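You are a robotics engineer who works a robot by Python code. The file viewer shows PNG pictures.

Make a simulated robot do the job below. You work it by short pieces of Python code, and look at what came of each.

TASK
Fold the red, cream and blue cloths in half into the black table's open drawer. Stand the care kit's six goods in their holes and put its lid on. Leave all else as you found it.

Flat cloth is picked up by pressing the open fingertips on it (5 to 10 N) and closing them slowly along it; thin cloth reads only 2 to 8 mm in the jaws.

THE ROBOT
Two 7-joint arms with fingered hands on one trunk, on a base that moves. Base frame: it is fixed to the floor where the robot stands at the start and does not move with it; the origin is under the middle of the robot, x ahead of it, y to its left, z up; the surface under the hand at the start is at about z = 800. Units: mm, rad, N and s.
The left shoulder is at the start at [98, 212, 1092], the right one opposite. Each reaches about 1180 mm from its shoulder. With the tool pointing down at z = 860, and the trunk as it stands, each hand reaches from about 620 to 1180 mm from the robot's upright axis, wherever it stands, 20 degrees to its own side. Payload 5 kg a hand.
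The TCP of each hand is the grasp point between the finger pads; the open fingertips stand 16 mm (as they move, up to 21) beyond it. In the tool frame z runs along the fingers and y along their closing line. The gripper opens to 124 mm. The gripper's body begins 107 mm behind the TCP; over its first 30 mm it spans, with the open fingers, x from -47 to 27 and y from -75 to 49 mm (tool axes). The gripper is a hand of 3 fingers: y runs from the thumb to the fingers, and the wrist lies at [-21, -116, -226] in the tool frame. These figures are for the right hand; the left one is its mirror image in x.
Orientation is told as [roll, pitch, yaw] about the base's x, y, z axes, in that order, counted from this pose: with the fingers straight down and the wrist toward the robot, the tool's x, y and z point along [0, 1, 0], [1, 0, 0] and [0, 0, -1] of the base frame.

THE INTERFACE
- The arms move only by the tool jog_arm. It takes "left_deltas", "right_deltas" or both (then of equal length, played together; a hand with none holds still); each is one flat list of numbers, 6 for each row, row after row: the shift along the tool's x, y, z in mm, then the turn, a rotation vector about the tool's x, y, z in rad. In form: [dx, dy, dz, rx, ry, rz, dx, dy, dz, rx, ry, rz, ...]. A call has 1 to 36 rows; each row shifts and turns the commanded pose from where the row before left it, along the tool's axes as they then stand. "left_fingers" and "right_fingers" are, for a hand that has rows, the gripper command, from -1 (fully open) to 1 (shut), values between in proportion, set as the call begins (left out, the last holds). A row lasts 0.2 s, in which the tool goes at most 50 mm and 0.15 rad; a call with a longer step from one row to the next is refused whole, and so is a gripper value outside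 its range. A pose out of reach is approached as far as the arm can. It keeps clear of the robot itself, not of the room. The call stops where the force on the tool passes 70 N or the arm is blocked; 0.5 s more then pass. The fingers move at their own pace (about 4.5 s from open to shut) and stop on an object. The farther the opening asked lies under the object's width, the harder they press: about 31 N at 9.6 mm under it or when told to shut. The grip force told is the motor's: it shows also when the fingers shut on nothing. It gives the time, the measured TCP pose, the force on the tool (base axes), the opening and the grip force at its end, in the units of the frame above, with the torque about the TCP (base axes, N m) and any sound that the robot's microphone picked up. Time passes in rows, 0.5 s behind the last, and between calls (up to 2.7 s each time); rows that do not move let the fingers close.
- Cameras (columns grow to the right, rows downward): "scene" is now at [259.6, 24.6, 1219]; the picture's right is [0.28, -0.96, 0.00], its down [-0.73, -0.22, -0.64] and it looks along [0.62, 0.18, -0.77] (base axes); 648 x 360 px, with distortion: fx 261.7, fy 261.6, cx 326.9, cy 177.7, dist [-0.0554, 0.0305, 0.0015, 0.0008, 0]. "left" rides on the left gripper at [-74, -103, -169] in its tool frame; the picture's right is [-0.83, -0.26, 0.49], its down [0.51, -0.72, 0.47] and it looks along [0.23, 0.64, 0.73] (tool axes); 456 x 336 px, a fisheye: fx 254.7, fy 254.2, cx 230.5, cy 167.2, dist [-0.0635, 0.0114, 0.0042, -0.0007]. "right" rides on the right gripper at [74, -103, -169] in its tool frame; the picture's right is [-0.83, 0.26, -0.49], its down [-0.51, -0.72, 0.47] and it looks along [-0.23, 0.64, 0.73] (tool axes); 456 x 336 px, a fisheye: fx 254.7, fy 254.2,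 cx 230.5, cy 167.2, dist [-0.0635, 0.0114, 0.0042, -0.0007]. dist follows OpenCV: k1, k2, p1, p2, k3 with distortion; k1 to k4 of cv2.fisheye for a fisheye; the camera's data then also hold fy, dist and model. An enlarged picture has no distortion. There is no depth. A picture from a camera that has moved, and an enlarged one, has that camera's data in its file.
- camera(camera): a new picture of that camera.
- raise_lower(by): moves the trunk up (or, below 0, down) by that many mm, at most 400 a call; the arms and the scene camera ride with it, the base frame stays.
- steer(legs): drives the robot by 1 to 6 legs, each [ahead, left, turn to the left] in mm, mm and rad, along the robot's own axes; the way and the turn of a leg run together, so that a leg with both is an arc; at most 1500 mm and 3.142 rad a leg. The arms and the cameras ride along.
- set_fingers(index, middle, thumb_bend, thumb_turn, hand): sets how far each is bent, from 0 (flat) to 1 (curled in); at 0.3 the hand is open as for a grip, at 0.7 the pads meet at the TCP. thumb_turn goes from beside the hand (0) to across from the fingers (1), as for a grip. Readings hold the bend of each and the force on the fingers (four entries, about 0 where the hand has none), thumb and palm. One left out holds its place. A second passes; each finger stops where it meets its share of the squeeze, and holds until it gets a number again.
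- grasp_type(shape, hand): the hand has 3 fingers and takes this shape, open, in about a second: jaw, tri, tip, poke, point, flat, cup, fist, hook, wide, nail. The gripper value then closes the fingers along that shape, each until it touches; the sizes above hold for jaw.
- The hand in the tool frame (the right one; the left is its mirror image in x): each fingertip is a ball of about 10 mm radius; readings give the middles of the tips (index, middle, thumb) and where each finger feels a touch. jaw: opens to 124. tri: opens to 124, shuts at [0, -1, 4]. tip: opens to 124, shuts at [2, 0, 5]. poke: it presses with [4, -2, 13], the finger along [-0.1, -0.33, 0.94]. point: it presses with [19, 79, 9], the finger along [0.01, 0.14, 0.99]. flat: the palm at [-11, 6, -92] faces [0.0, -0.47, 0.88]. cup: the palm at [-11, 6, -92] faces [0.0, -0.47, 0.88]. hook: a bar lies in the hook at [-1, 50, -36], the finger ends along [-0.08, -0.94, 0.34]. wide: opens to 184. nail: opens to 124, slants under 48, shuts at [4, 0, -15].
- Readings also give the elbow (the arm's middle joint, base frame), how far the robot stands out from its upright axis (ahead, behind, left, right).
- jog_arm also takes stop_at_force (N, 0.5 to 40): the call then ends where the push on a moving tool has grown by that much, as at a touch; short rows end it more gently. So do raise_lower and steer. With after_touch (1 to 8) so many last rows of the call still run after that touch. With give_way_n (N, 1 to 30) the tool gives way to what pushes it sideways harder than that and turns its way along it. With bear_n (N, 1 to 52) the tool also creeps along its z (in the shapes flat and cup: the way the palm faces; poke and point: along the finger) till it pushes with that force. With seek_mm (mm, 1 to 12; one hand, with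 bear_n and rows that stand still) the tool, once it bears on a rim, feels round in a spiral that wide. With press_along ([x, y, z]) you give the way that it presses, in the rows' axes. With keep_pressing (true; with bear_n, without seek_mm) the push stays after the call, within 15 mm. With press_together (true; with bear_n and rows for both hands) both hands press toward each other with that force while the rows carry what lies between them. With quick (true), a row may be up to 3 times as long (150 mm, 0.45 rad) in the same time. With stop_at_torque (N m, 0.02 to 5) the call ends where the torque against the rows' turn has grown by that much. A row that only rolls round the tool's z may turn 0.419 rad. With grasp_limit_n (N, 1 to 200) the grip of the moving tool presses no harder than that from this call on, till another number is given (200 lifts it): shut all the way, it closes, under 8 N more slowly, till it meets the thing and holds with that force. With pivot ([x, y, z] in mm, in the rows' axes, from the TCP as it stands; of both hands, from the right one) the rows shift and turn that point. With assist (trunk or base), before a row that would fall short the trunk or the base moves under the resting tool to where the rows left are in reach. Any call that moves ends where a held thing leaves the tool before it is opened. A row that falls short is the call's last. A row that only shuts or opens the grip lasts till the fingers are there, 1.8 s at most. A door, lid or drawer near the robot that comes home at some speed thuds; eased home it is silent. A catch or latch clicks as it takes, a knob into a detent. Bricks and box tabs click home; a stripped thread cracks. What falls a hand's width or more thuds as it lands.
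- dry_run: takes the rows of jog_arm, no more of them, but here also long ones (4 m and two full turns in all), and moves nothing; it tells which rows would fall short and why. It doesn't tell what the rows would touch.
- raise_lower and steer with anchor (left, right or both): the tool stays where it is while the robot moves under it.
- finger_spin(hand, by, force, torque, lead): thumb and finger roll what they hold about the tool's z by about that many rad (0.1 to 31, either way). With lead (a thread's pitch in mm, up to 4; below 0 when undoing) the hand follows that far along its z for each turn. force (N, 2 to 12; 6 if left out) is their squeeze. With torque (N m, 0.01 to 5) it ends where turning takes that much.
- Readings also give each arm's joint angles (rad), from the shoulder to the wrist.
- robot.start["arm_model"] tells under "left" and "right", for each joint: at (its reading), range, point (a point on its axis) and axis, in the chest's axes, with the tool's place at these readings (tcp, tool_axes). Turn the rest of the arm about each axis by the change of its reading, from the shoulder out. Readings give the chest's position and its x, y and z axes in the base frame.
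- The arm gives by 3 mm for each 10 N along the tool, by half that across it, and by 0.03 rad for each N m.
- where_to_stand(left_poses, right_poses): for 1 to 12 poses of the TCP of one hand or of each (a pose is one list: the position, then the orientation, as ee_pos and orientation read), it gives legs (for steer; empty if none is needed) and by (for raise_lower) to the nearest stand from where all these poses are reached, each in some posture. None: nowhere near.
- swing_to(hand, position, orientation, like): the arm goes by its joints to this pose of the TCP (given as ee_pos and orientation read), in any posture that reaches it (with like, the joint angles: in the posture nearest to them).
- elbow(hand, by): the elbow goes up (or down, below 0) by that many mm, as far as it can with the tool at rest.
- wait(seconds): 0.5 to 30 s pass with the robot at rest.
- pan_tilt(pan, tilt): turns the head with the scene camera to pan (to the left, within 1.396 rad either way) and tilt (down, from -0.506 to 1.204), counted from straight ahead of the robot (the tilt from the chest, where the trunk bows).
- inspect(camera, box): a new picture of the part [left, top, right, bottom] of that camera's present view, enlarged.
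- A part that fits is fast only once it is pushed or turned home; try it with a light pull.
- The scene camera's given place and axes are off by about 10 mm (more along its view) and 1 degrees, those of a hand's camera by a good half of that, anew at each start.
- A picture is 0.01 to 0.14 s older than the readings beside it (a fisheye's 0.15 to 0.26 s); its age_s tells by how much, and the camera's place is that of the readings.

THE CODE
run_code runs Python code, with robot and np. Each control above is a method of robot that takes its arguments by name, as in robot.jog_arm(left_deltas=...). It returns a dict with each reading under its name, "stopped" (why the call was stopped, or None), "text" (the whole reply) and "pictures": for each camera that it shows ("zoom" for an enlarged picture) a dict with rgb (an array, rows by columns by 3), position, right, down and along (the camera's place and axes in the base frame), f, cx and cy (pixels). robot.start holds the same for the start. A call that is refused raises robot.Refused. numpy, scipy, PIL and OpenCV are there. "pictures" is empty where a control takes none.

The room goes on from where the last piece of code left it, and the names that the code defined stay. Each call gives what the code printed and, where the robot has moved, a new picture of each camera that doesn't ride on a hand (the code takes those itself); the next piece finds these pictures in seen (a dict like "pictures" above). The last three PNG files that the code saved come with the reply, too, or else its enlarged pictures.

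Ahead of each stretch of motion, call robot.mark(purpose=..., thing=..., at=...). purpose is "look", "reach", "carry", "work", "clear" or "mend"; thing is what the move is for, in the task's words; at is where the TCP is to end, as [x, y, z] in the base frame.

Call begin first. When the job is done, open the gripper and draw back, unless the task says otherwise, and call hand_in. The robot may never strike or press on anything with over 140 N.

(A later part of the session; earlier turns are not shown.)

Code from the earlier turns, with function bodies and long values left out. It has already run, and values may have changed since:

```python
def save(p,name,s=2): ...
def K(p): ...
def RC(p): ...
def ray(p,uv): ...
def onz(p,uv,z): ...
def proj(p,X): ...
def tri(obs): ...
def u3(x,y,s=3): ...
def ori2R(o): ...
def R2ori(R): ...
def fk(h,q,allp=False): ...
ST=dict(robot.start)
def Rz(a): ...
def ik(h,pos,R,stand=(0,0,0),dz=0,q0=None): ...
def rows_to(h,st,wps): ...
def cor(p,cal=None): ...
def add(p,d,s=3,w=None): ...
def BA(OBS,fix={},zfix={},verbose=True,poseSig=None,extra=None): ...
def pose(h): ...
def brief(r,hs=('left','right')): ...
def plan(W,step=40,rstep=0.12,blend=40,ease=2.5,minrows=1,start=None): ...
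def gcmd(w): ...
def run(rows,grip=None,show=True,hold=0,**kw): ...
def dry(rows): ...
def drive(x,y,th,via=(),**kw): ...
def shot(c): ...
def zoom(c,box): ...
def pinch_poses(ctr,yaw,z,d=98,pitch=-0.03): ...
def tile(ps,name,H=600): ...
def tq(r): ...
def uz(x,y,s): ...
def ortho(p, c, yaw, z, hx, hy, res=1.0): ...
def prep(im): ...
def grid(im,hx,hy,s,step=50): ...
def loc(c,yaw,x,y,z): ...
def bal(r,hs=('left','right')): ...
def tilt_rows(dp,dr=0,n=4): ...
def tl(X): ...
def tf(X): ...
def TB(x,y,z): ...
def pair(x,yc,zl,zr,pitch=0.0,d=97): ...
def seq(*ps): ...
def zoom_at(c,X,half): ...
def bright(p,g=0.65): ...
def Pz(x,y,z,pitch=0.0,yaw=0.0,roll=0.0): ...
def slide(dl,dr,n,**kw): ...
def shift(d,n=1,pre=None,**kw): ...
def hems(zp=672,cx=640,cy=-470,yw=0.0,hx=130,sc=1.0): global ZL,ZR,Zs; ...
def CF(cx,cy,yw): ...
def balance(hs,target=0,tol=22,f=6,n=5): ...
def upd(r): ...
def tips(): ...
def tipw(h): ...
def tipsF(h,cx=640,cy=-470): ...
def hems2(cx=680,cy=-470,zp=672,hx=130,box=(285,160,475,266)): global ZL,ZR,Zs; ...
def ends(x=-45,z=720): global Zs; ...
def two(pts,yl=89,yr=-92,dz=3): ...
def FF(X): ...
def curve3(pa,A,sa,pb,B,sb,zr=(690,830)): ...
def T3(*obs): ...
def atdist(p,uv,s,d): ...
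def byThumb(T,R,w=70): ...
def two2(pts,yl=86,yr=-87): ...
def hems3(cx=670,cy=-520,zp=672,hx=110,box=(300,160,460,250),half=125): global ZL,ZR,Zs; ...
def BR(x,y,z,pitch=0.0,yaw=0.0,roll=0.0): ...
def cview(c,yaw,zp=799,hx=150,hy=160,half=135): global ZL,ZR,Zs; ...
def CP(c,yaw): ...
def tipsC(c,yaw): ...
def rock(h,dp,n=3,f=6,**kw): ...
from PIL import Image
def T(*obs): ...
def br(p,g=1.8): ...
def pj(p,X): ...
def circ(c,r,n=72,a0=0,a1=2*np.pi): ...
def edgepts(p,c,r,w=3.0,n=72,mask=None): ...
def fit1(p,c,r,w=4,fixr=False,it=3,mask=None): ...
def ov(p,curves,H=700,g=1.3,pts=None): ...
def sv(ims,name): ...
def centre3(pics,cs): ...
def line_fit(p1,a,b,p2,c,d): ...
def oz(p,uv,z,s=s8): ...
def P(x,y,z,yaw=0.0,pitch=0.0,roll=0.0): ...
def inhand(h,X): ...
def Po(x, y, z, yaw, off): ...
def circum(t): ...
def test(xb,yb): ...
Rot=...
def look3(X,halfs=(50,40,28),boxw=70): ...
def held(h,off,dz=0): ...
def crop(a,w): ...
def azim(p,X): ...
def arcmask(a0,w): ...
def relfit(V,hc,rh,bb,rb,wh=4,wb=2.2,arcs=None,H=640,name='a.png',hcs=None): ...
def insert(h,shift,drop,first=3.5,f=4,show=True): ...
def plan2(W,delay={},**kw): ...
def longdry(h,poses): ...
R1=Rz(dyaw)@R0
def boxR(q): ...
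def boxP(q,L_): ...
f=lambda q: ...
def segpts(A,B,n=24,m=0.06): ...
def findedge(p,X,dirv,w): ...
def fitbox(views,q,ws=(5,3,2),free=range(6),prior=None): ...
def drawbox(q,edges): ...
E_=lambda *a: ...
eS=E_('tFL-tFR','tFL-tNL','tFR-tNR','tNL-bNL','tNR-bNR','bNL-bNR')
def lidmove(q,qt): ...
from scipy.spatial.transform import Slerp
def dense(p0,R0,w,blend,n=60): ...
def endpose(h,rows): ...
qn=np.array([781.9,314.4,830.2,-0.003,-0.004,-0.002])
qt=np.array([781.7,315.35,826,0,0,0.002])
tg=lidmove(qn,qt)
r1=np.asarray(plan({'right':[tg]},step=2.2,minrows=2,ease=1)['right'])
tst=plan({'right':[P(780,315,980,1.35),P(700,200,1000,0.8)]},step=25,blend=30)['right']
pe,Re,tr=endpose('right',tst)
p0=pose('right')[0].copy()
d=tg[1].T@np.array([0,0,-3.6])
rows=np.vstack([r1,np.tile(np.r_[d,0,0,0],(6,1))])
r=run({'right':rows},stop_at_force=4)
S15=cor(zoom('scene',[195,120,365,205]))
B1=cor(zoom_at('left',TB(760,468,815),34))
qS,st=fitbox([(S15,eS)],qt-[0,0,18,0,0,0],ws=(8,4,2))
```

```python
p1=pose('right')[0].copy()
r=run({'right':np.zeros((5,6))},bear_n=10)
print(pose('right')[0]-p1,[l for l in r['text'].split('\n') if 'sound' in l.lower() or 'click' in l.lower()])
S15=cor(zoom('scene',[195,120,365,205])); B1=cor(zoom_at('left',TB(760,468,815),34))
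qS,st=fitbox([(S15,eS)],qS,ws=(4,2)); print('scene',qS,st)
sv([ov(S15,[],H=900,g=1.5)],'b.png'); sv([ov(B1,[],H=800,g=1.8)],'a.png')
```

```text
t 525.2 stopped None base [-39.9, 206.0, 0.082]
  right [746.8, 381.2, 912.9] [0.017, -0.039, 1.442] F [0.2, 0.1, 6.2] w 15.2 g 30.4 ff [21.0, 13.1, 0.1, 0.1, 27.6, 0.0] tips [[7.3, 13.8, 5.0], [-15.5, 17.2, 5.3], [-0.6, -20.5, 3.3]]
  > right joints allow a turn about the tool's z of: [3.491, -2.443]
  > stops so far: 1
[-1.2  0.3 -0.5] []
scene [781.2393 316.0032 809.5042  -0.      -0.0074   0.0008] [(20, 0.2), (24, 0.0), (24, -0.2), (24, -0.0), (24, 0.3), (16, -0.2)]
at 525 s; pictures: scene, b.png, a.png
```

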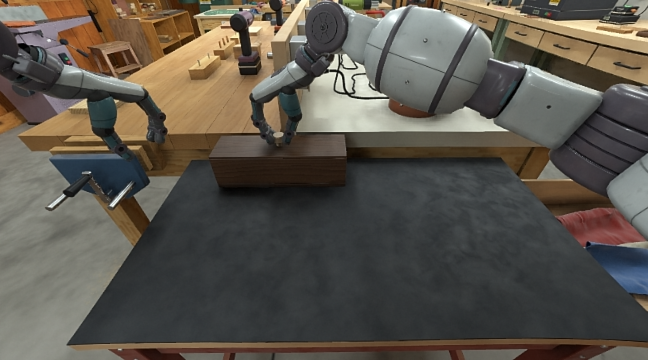

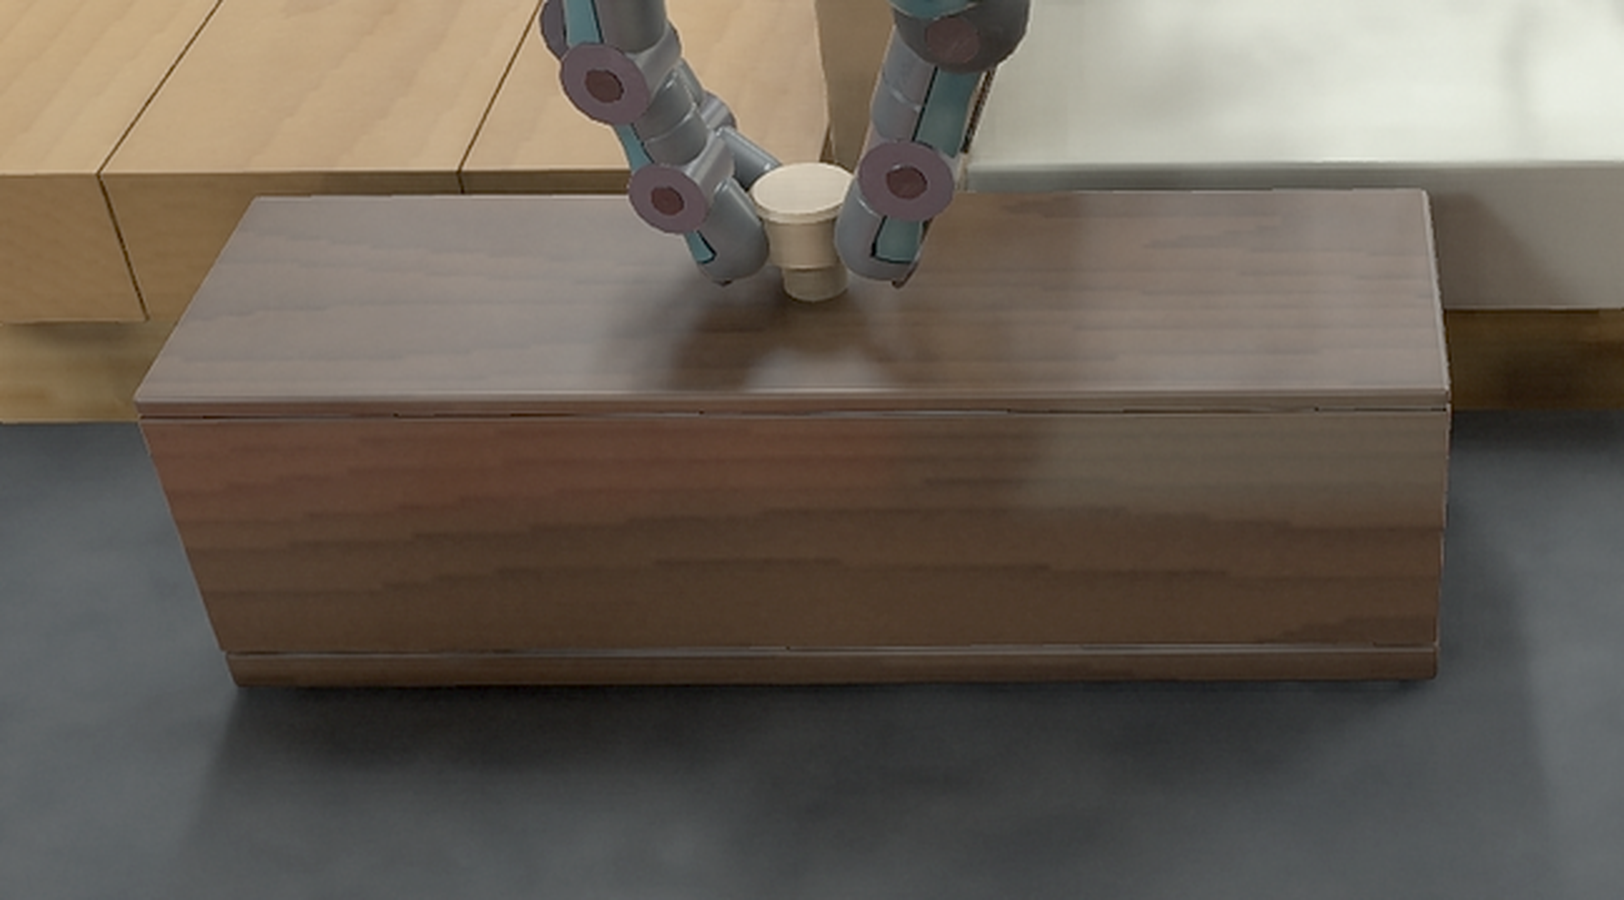

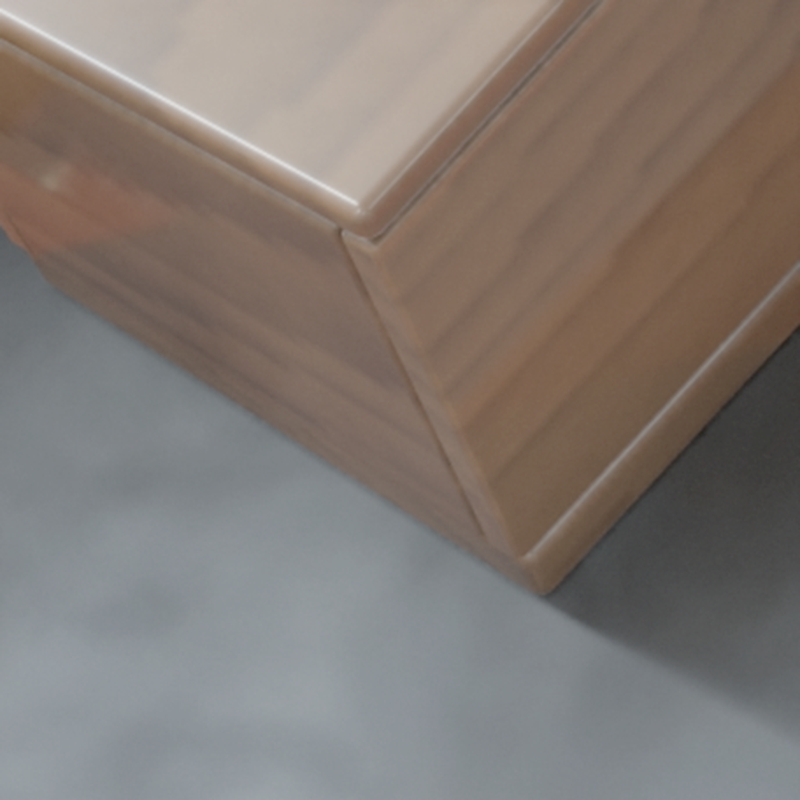

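```python
robot.mark(purpose="clear",thing="lid",at=[float(v) for v in TB(640,130,1000)])
r=run({'right':np.zeros((3,6))},grip={'right':gcmd(50)},show=False)
p0,R0=pose('right'); t0=tf(p0)
W={'right':[(p0+[0,0,48],R0),P(745,275,990,1.2),P(635,90,1000,0.5)]}
rows=plan(W,step=26,rstep=0.13,blend=22); print(len(rows['right'])); dry(rows)
r=run(rows,grip={'right':-1},hold=1)
S15=cor(zoom('scene',[195,120,365,205])); qS,st=fitbox([(S15,eS)],qS,ws=(4,2)); print('scene',qS,st)
SD=zoom('scene',[520,170,648,300])
sv([ov(S15,[],H=900,g=1.4)],'b.png'); tile([SD],'a.png',H=800)
tile([shot('left'),shot('right')],'c.png',H=700)
```

```text
15
15 rows: every row is in reach
t 531.6 stopped None base [-39.9, 206.0, 0.082]
  right [624.3, 144.4, 995.0] [-0.004, -0.003, 0.59] F [0.1, 0.2, -0.1] w 115.4 g 0.1 ff [0.0, 0.0, 0.0, 0.0, 0.0, 0.0] tips [[8.6, 68.7, 4.8], [-15.1, 72.6, 6.1], [-0.5, -72.7, 1.8]]
  > right joints allow a turn about the tool's z of: [2.443, -3.665]
  > stops so far: 1
scene [781.8588 315.4826 809.5695  -0.      -0.0097   0.0016] [(22, 0.2), (24, -0.0), (24, -0.3), (23, 0.1), (24, 0.3), (19, -0.2)]
at 533 s; pictures: scene, b.png, a.png, c.png
```

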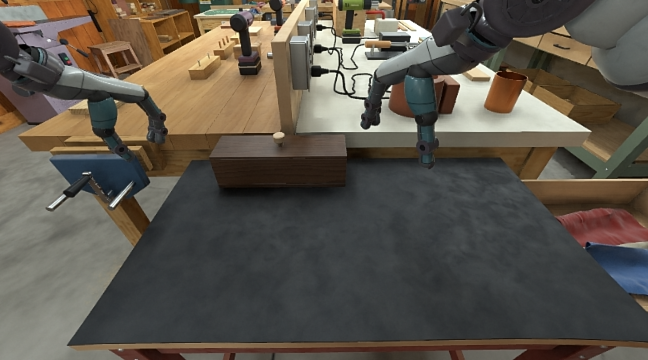

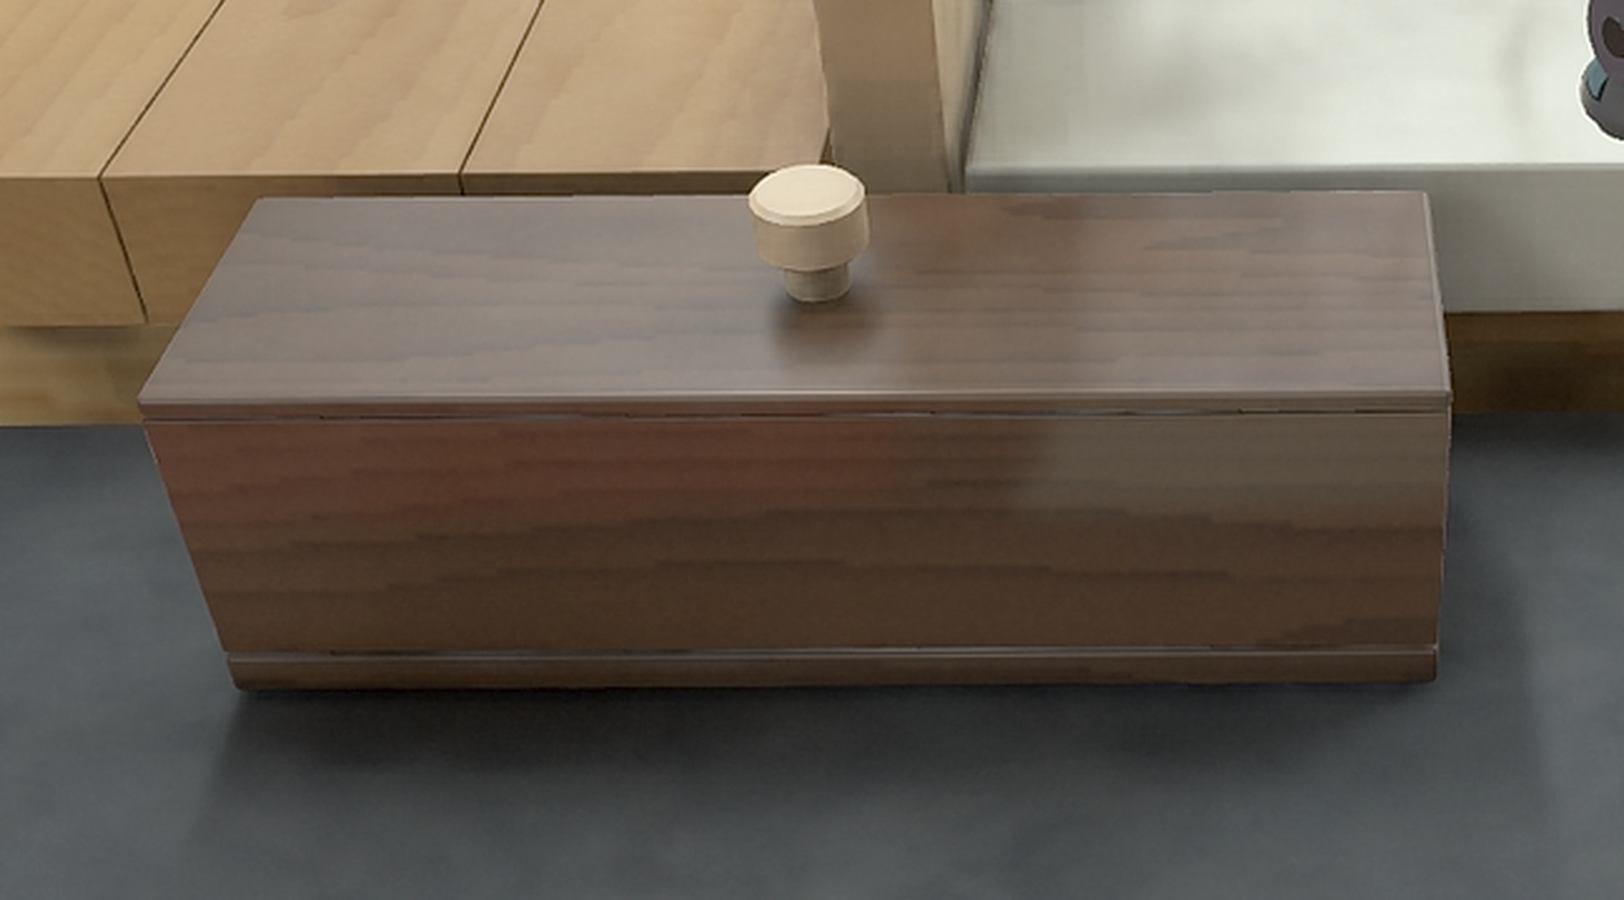

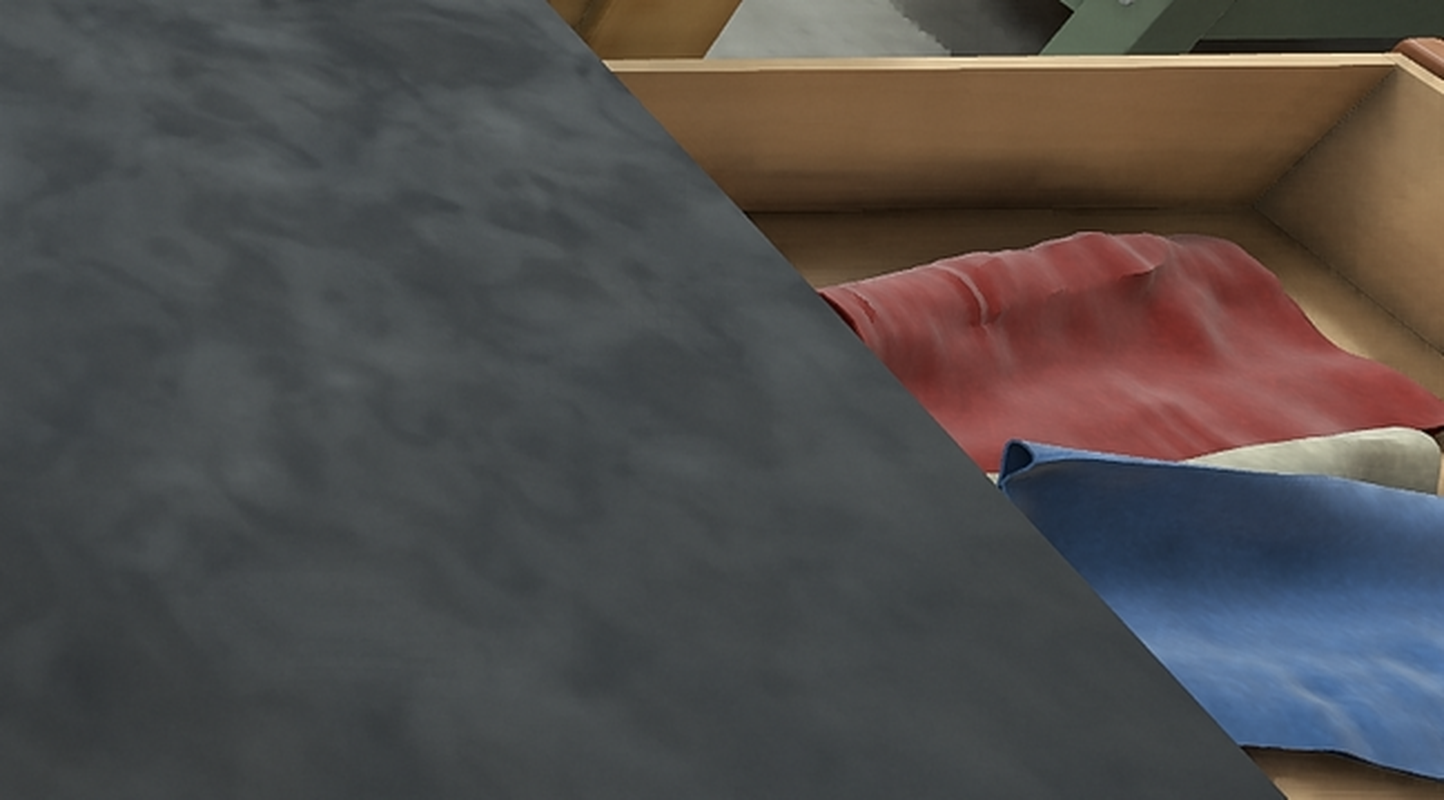

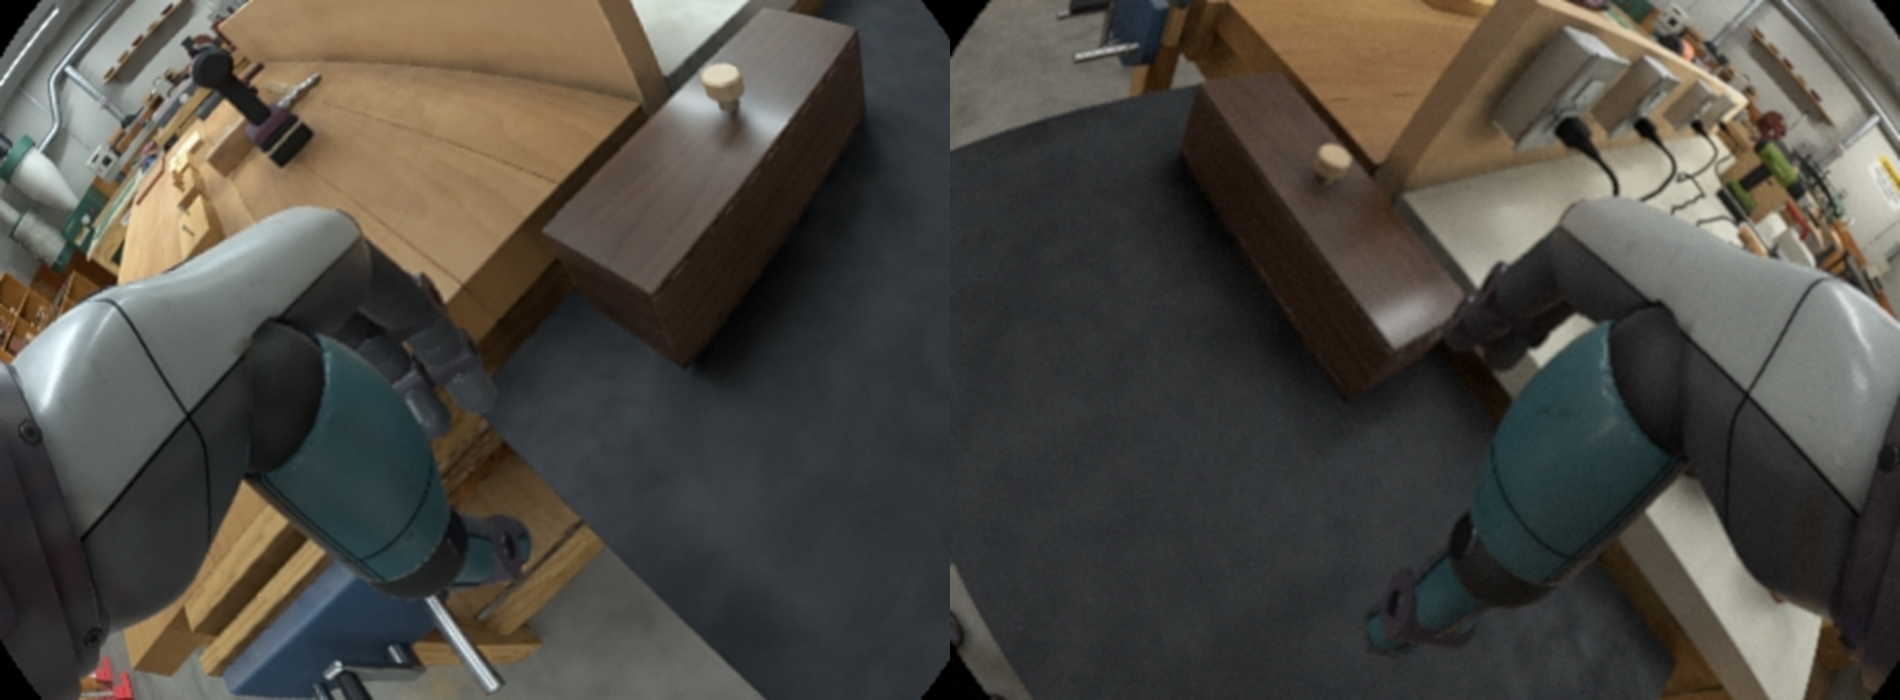

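```python
A=cor(zoom_at('right',TB(770,160,815),30)); B=cor(zoom_at('left',TB(780,470,815),36))
sv([ov(A,[],H=800,g=2.0),ov(B,[],H=800,g=2.0)],'a.png')
Image.fromarray(np.vstack([robot.start['pictures']['scene']['rgb'],shot('scene')['rgb']])).resize((1296,1440),Image.LANCZOS).save('b.png')
print([ (h,np.round(tf(pose(h)[0])),ST.get(h+'_gripper_width',None)) for h in ('left','right')])
```

```text
[('left', array([712., 585., 936.]), 48.5), ('right', array([634.,  90., 995.]), 115.4)]
at 536 s; pictures: a.png, b.png
```

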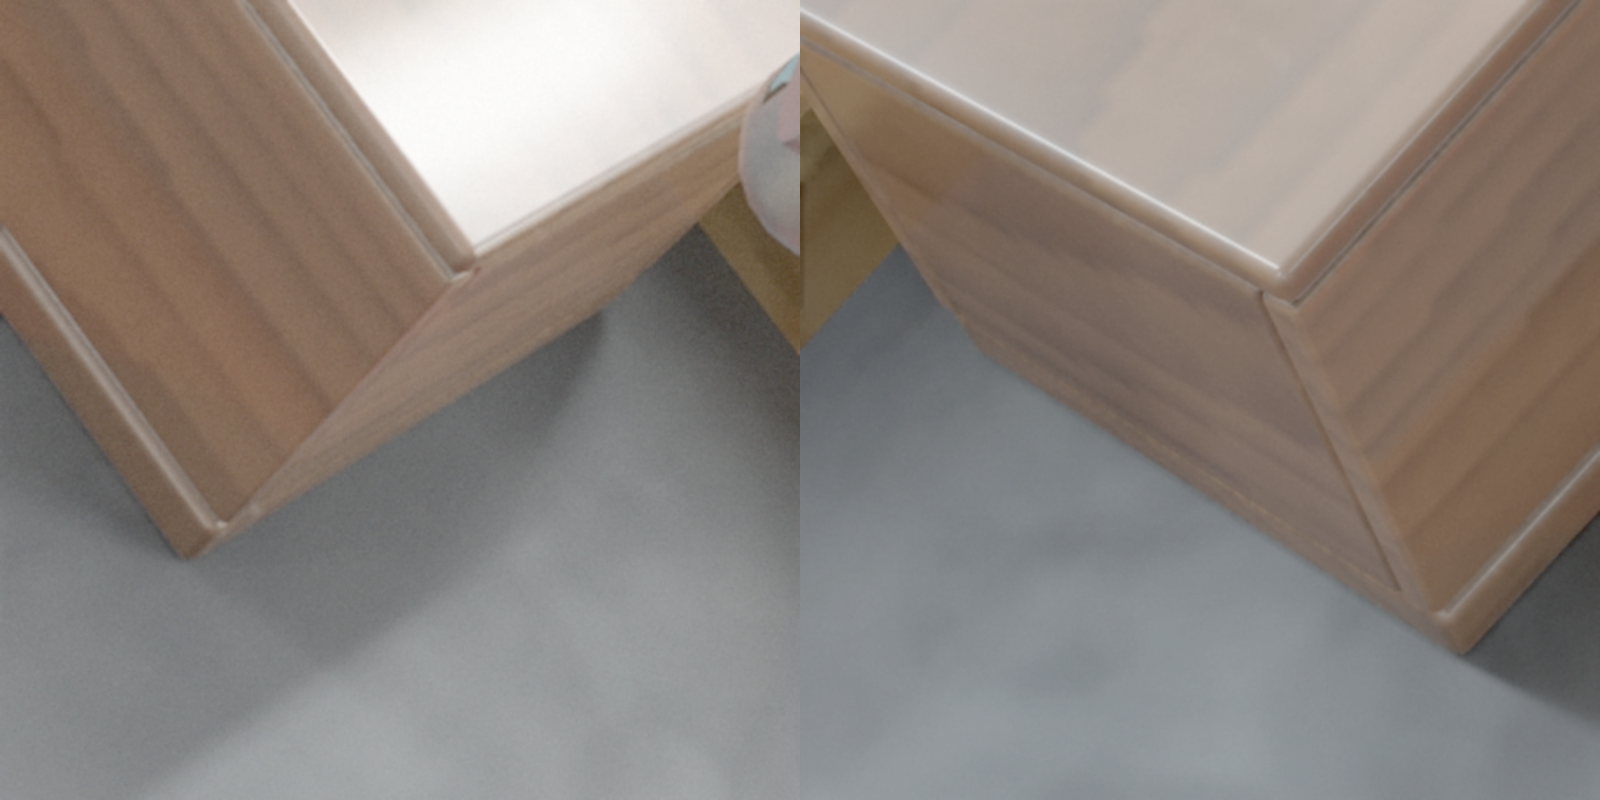

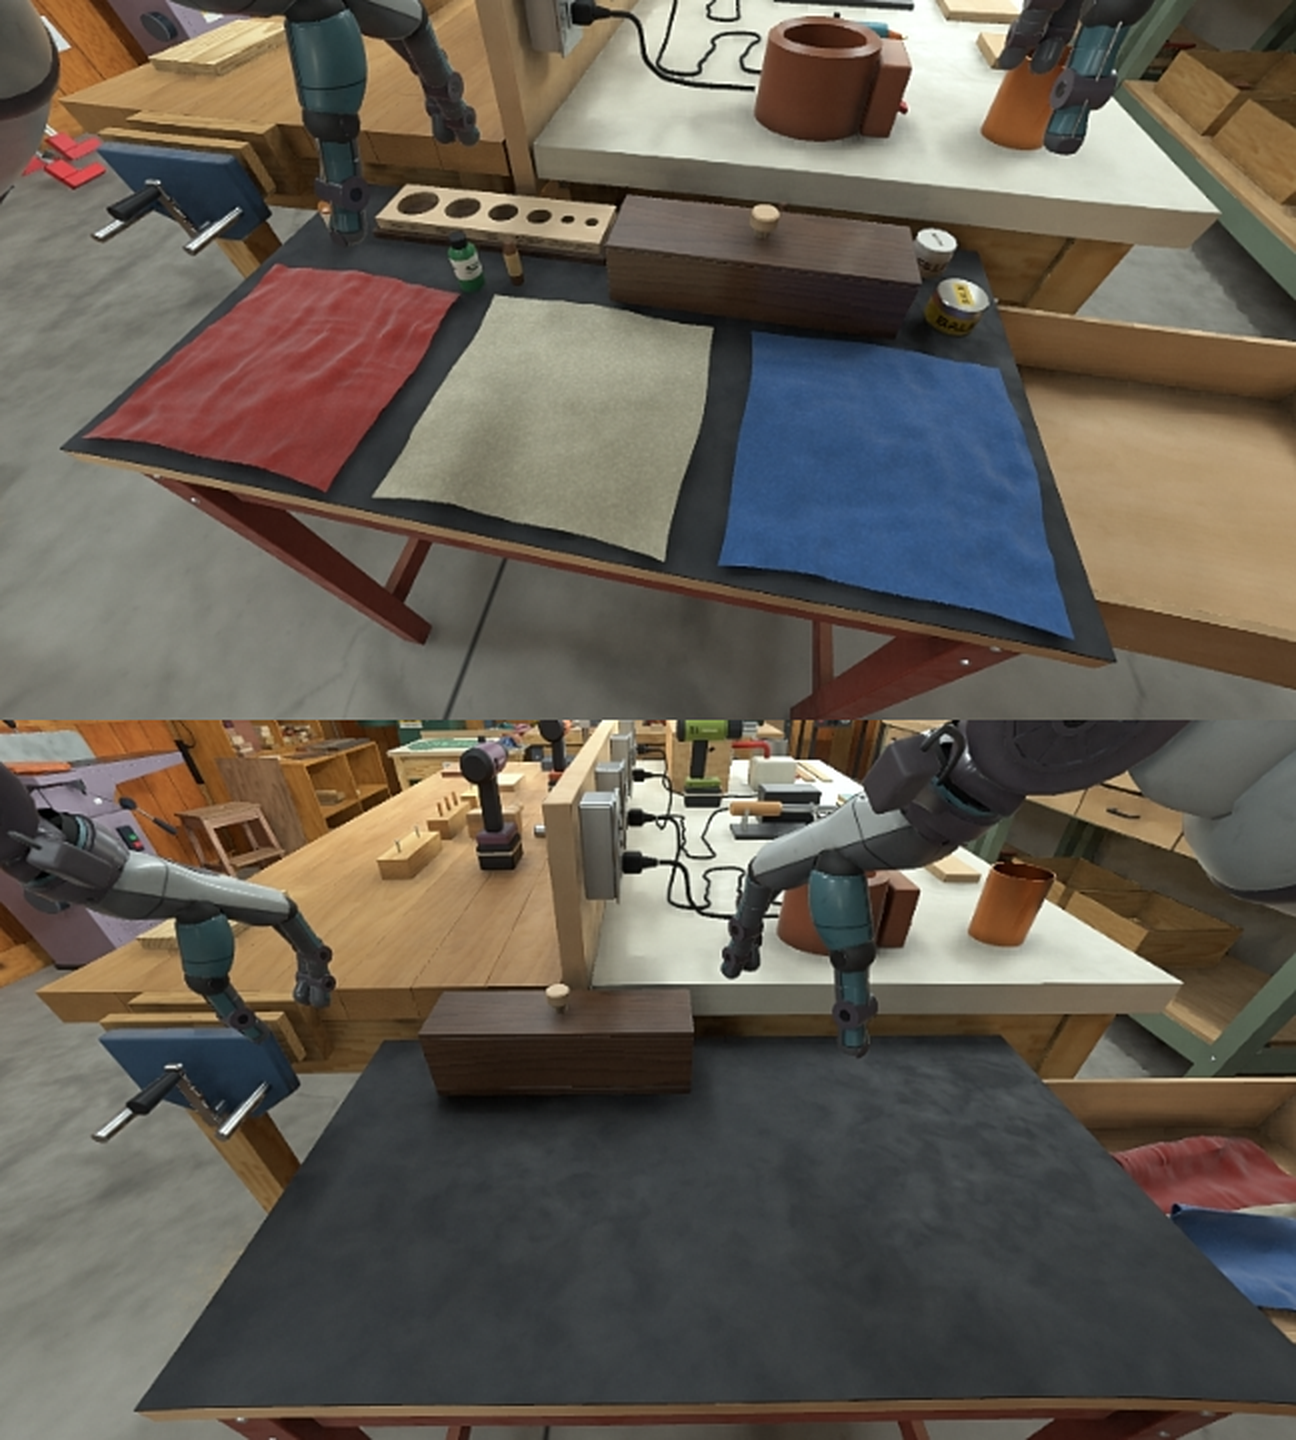

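Request:
hand_in()

```text
Handed in.
```

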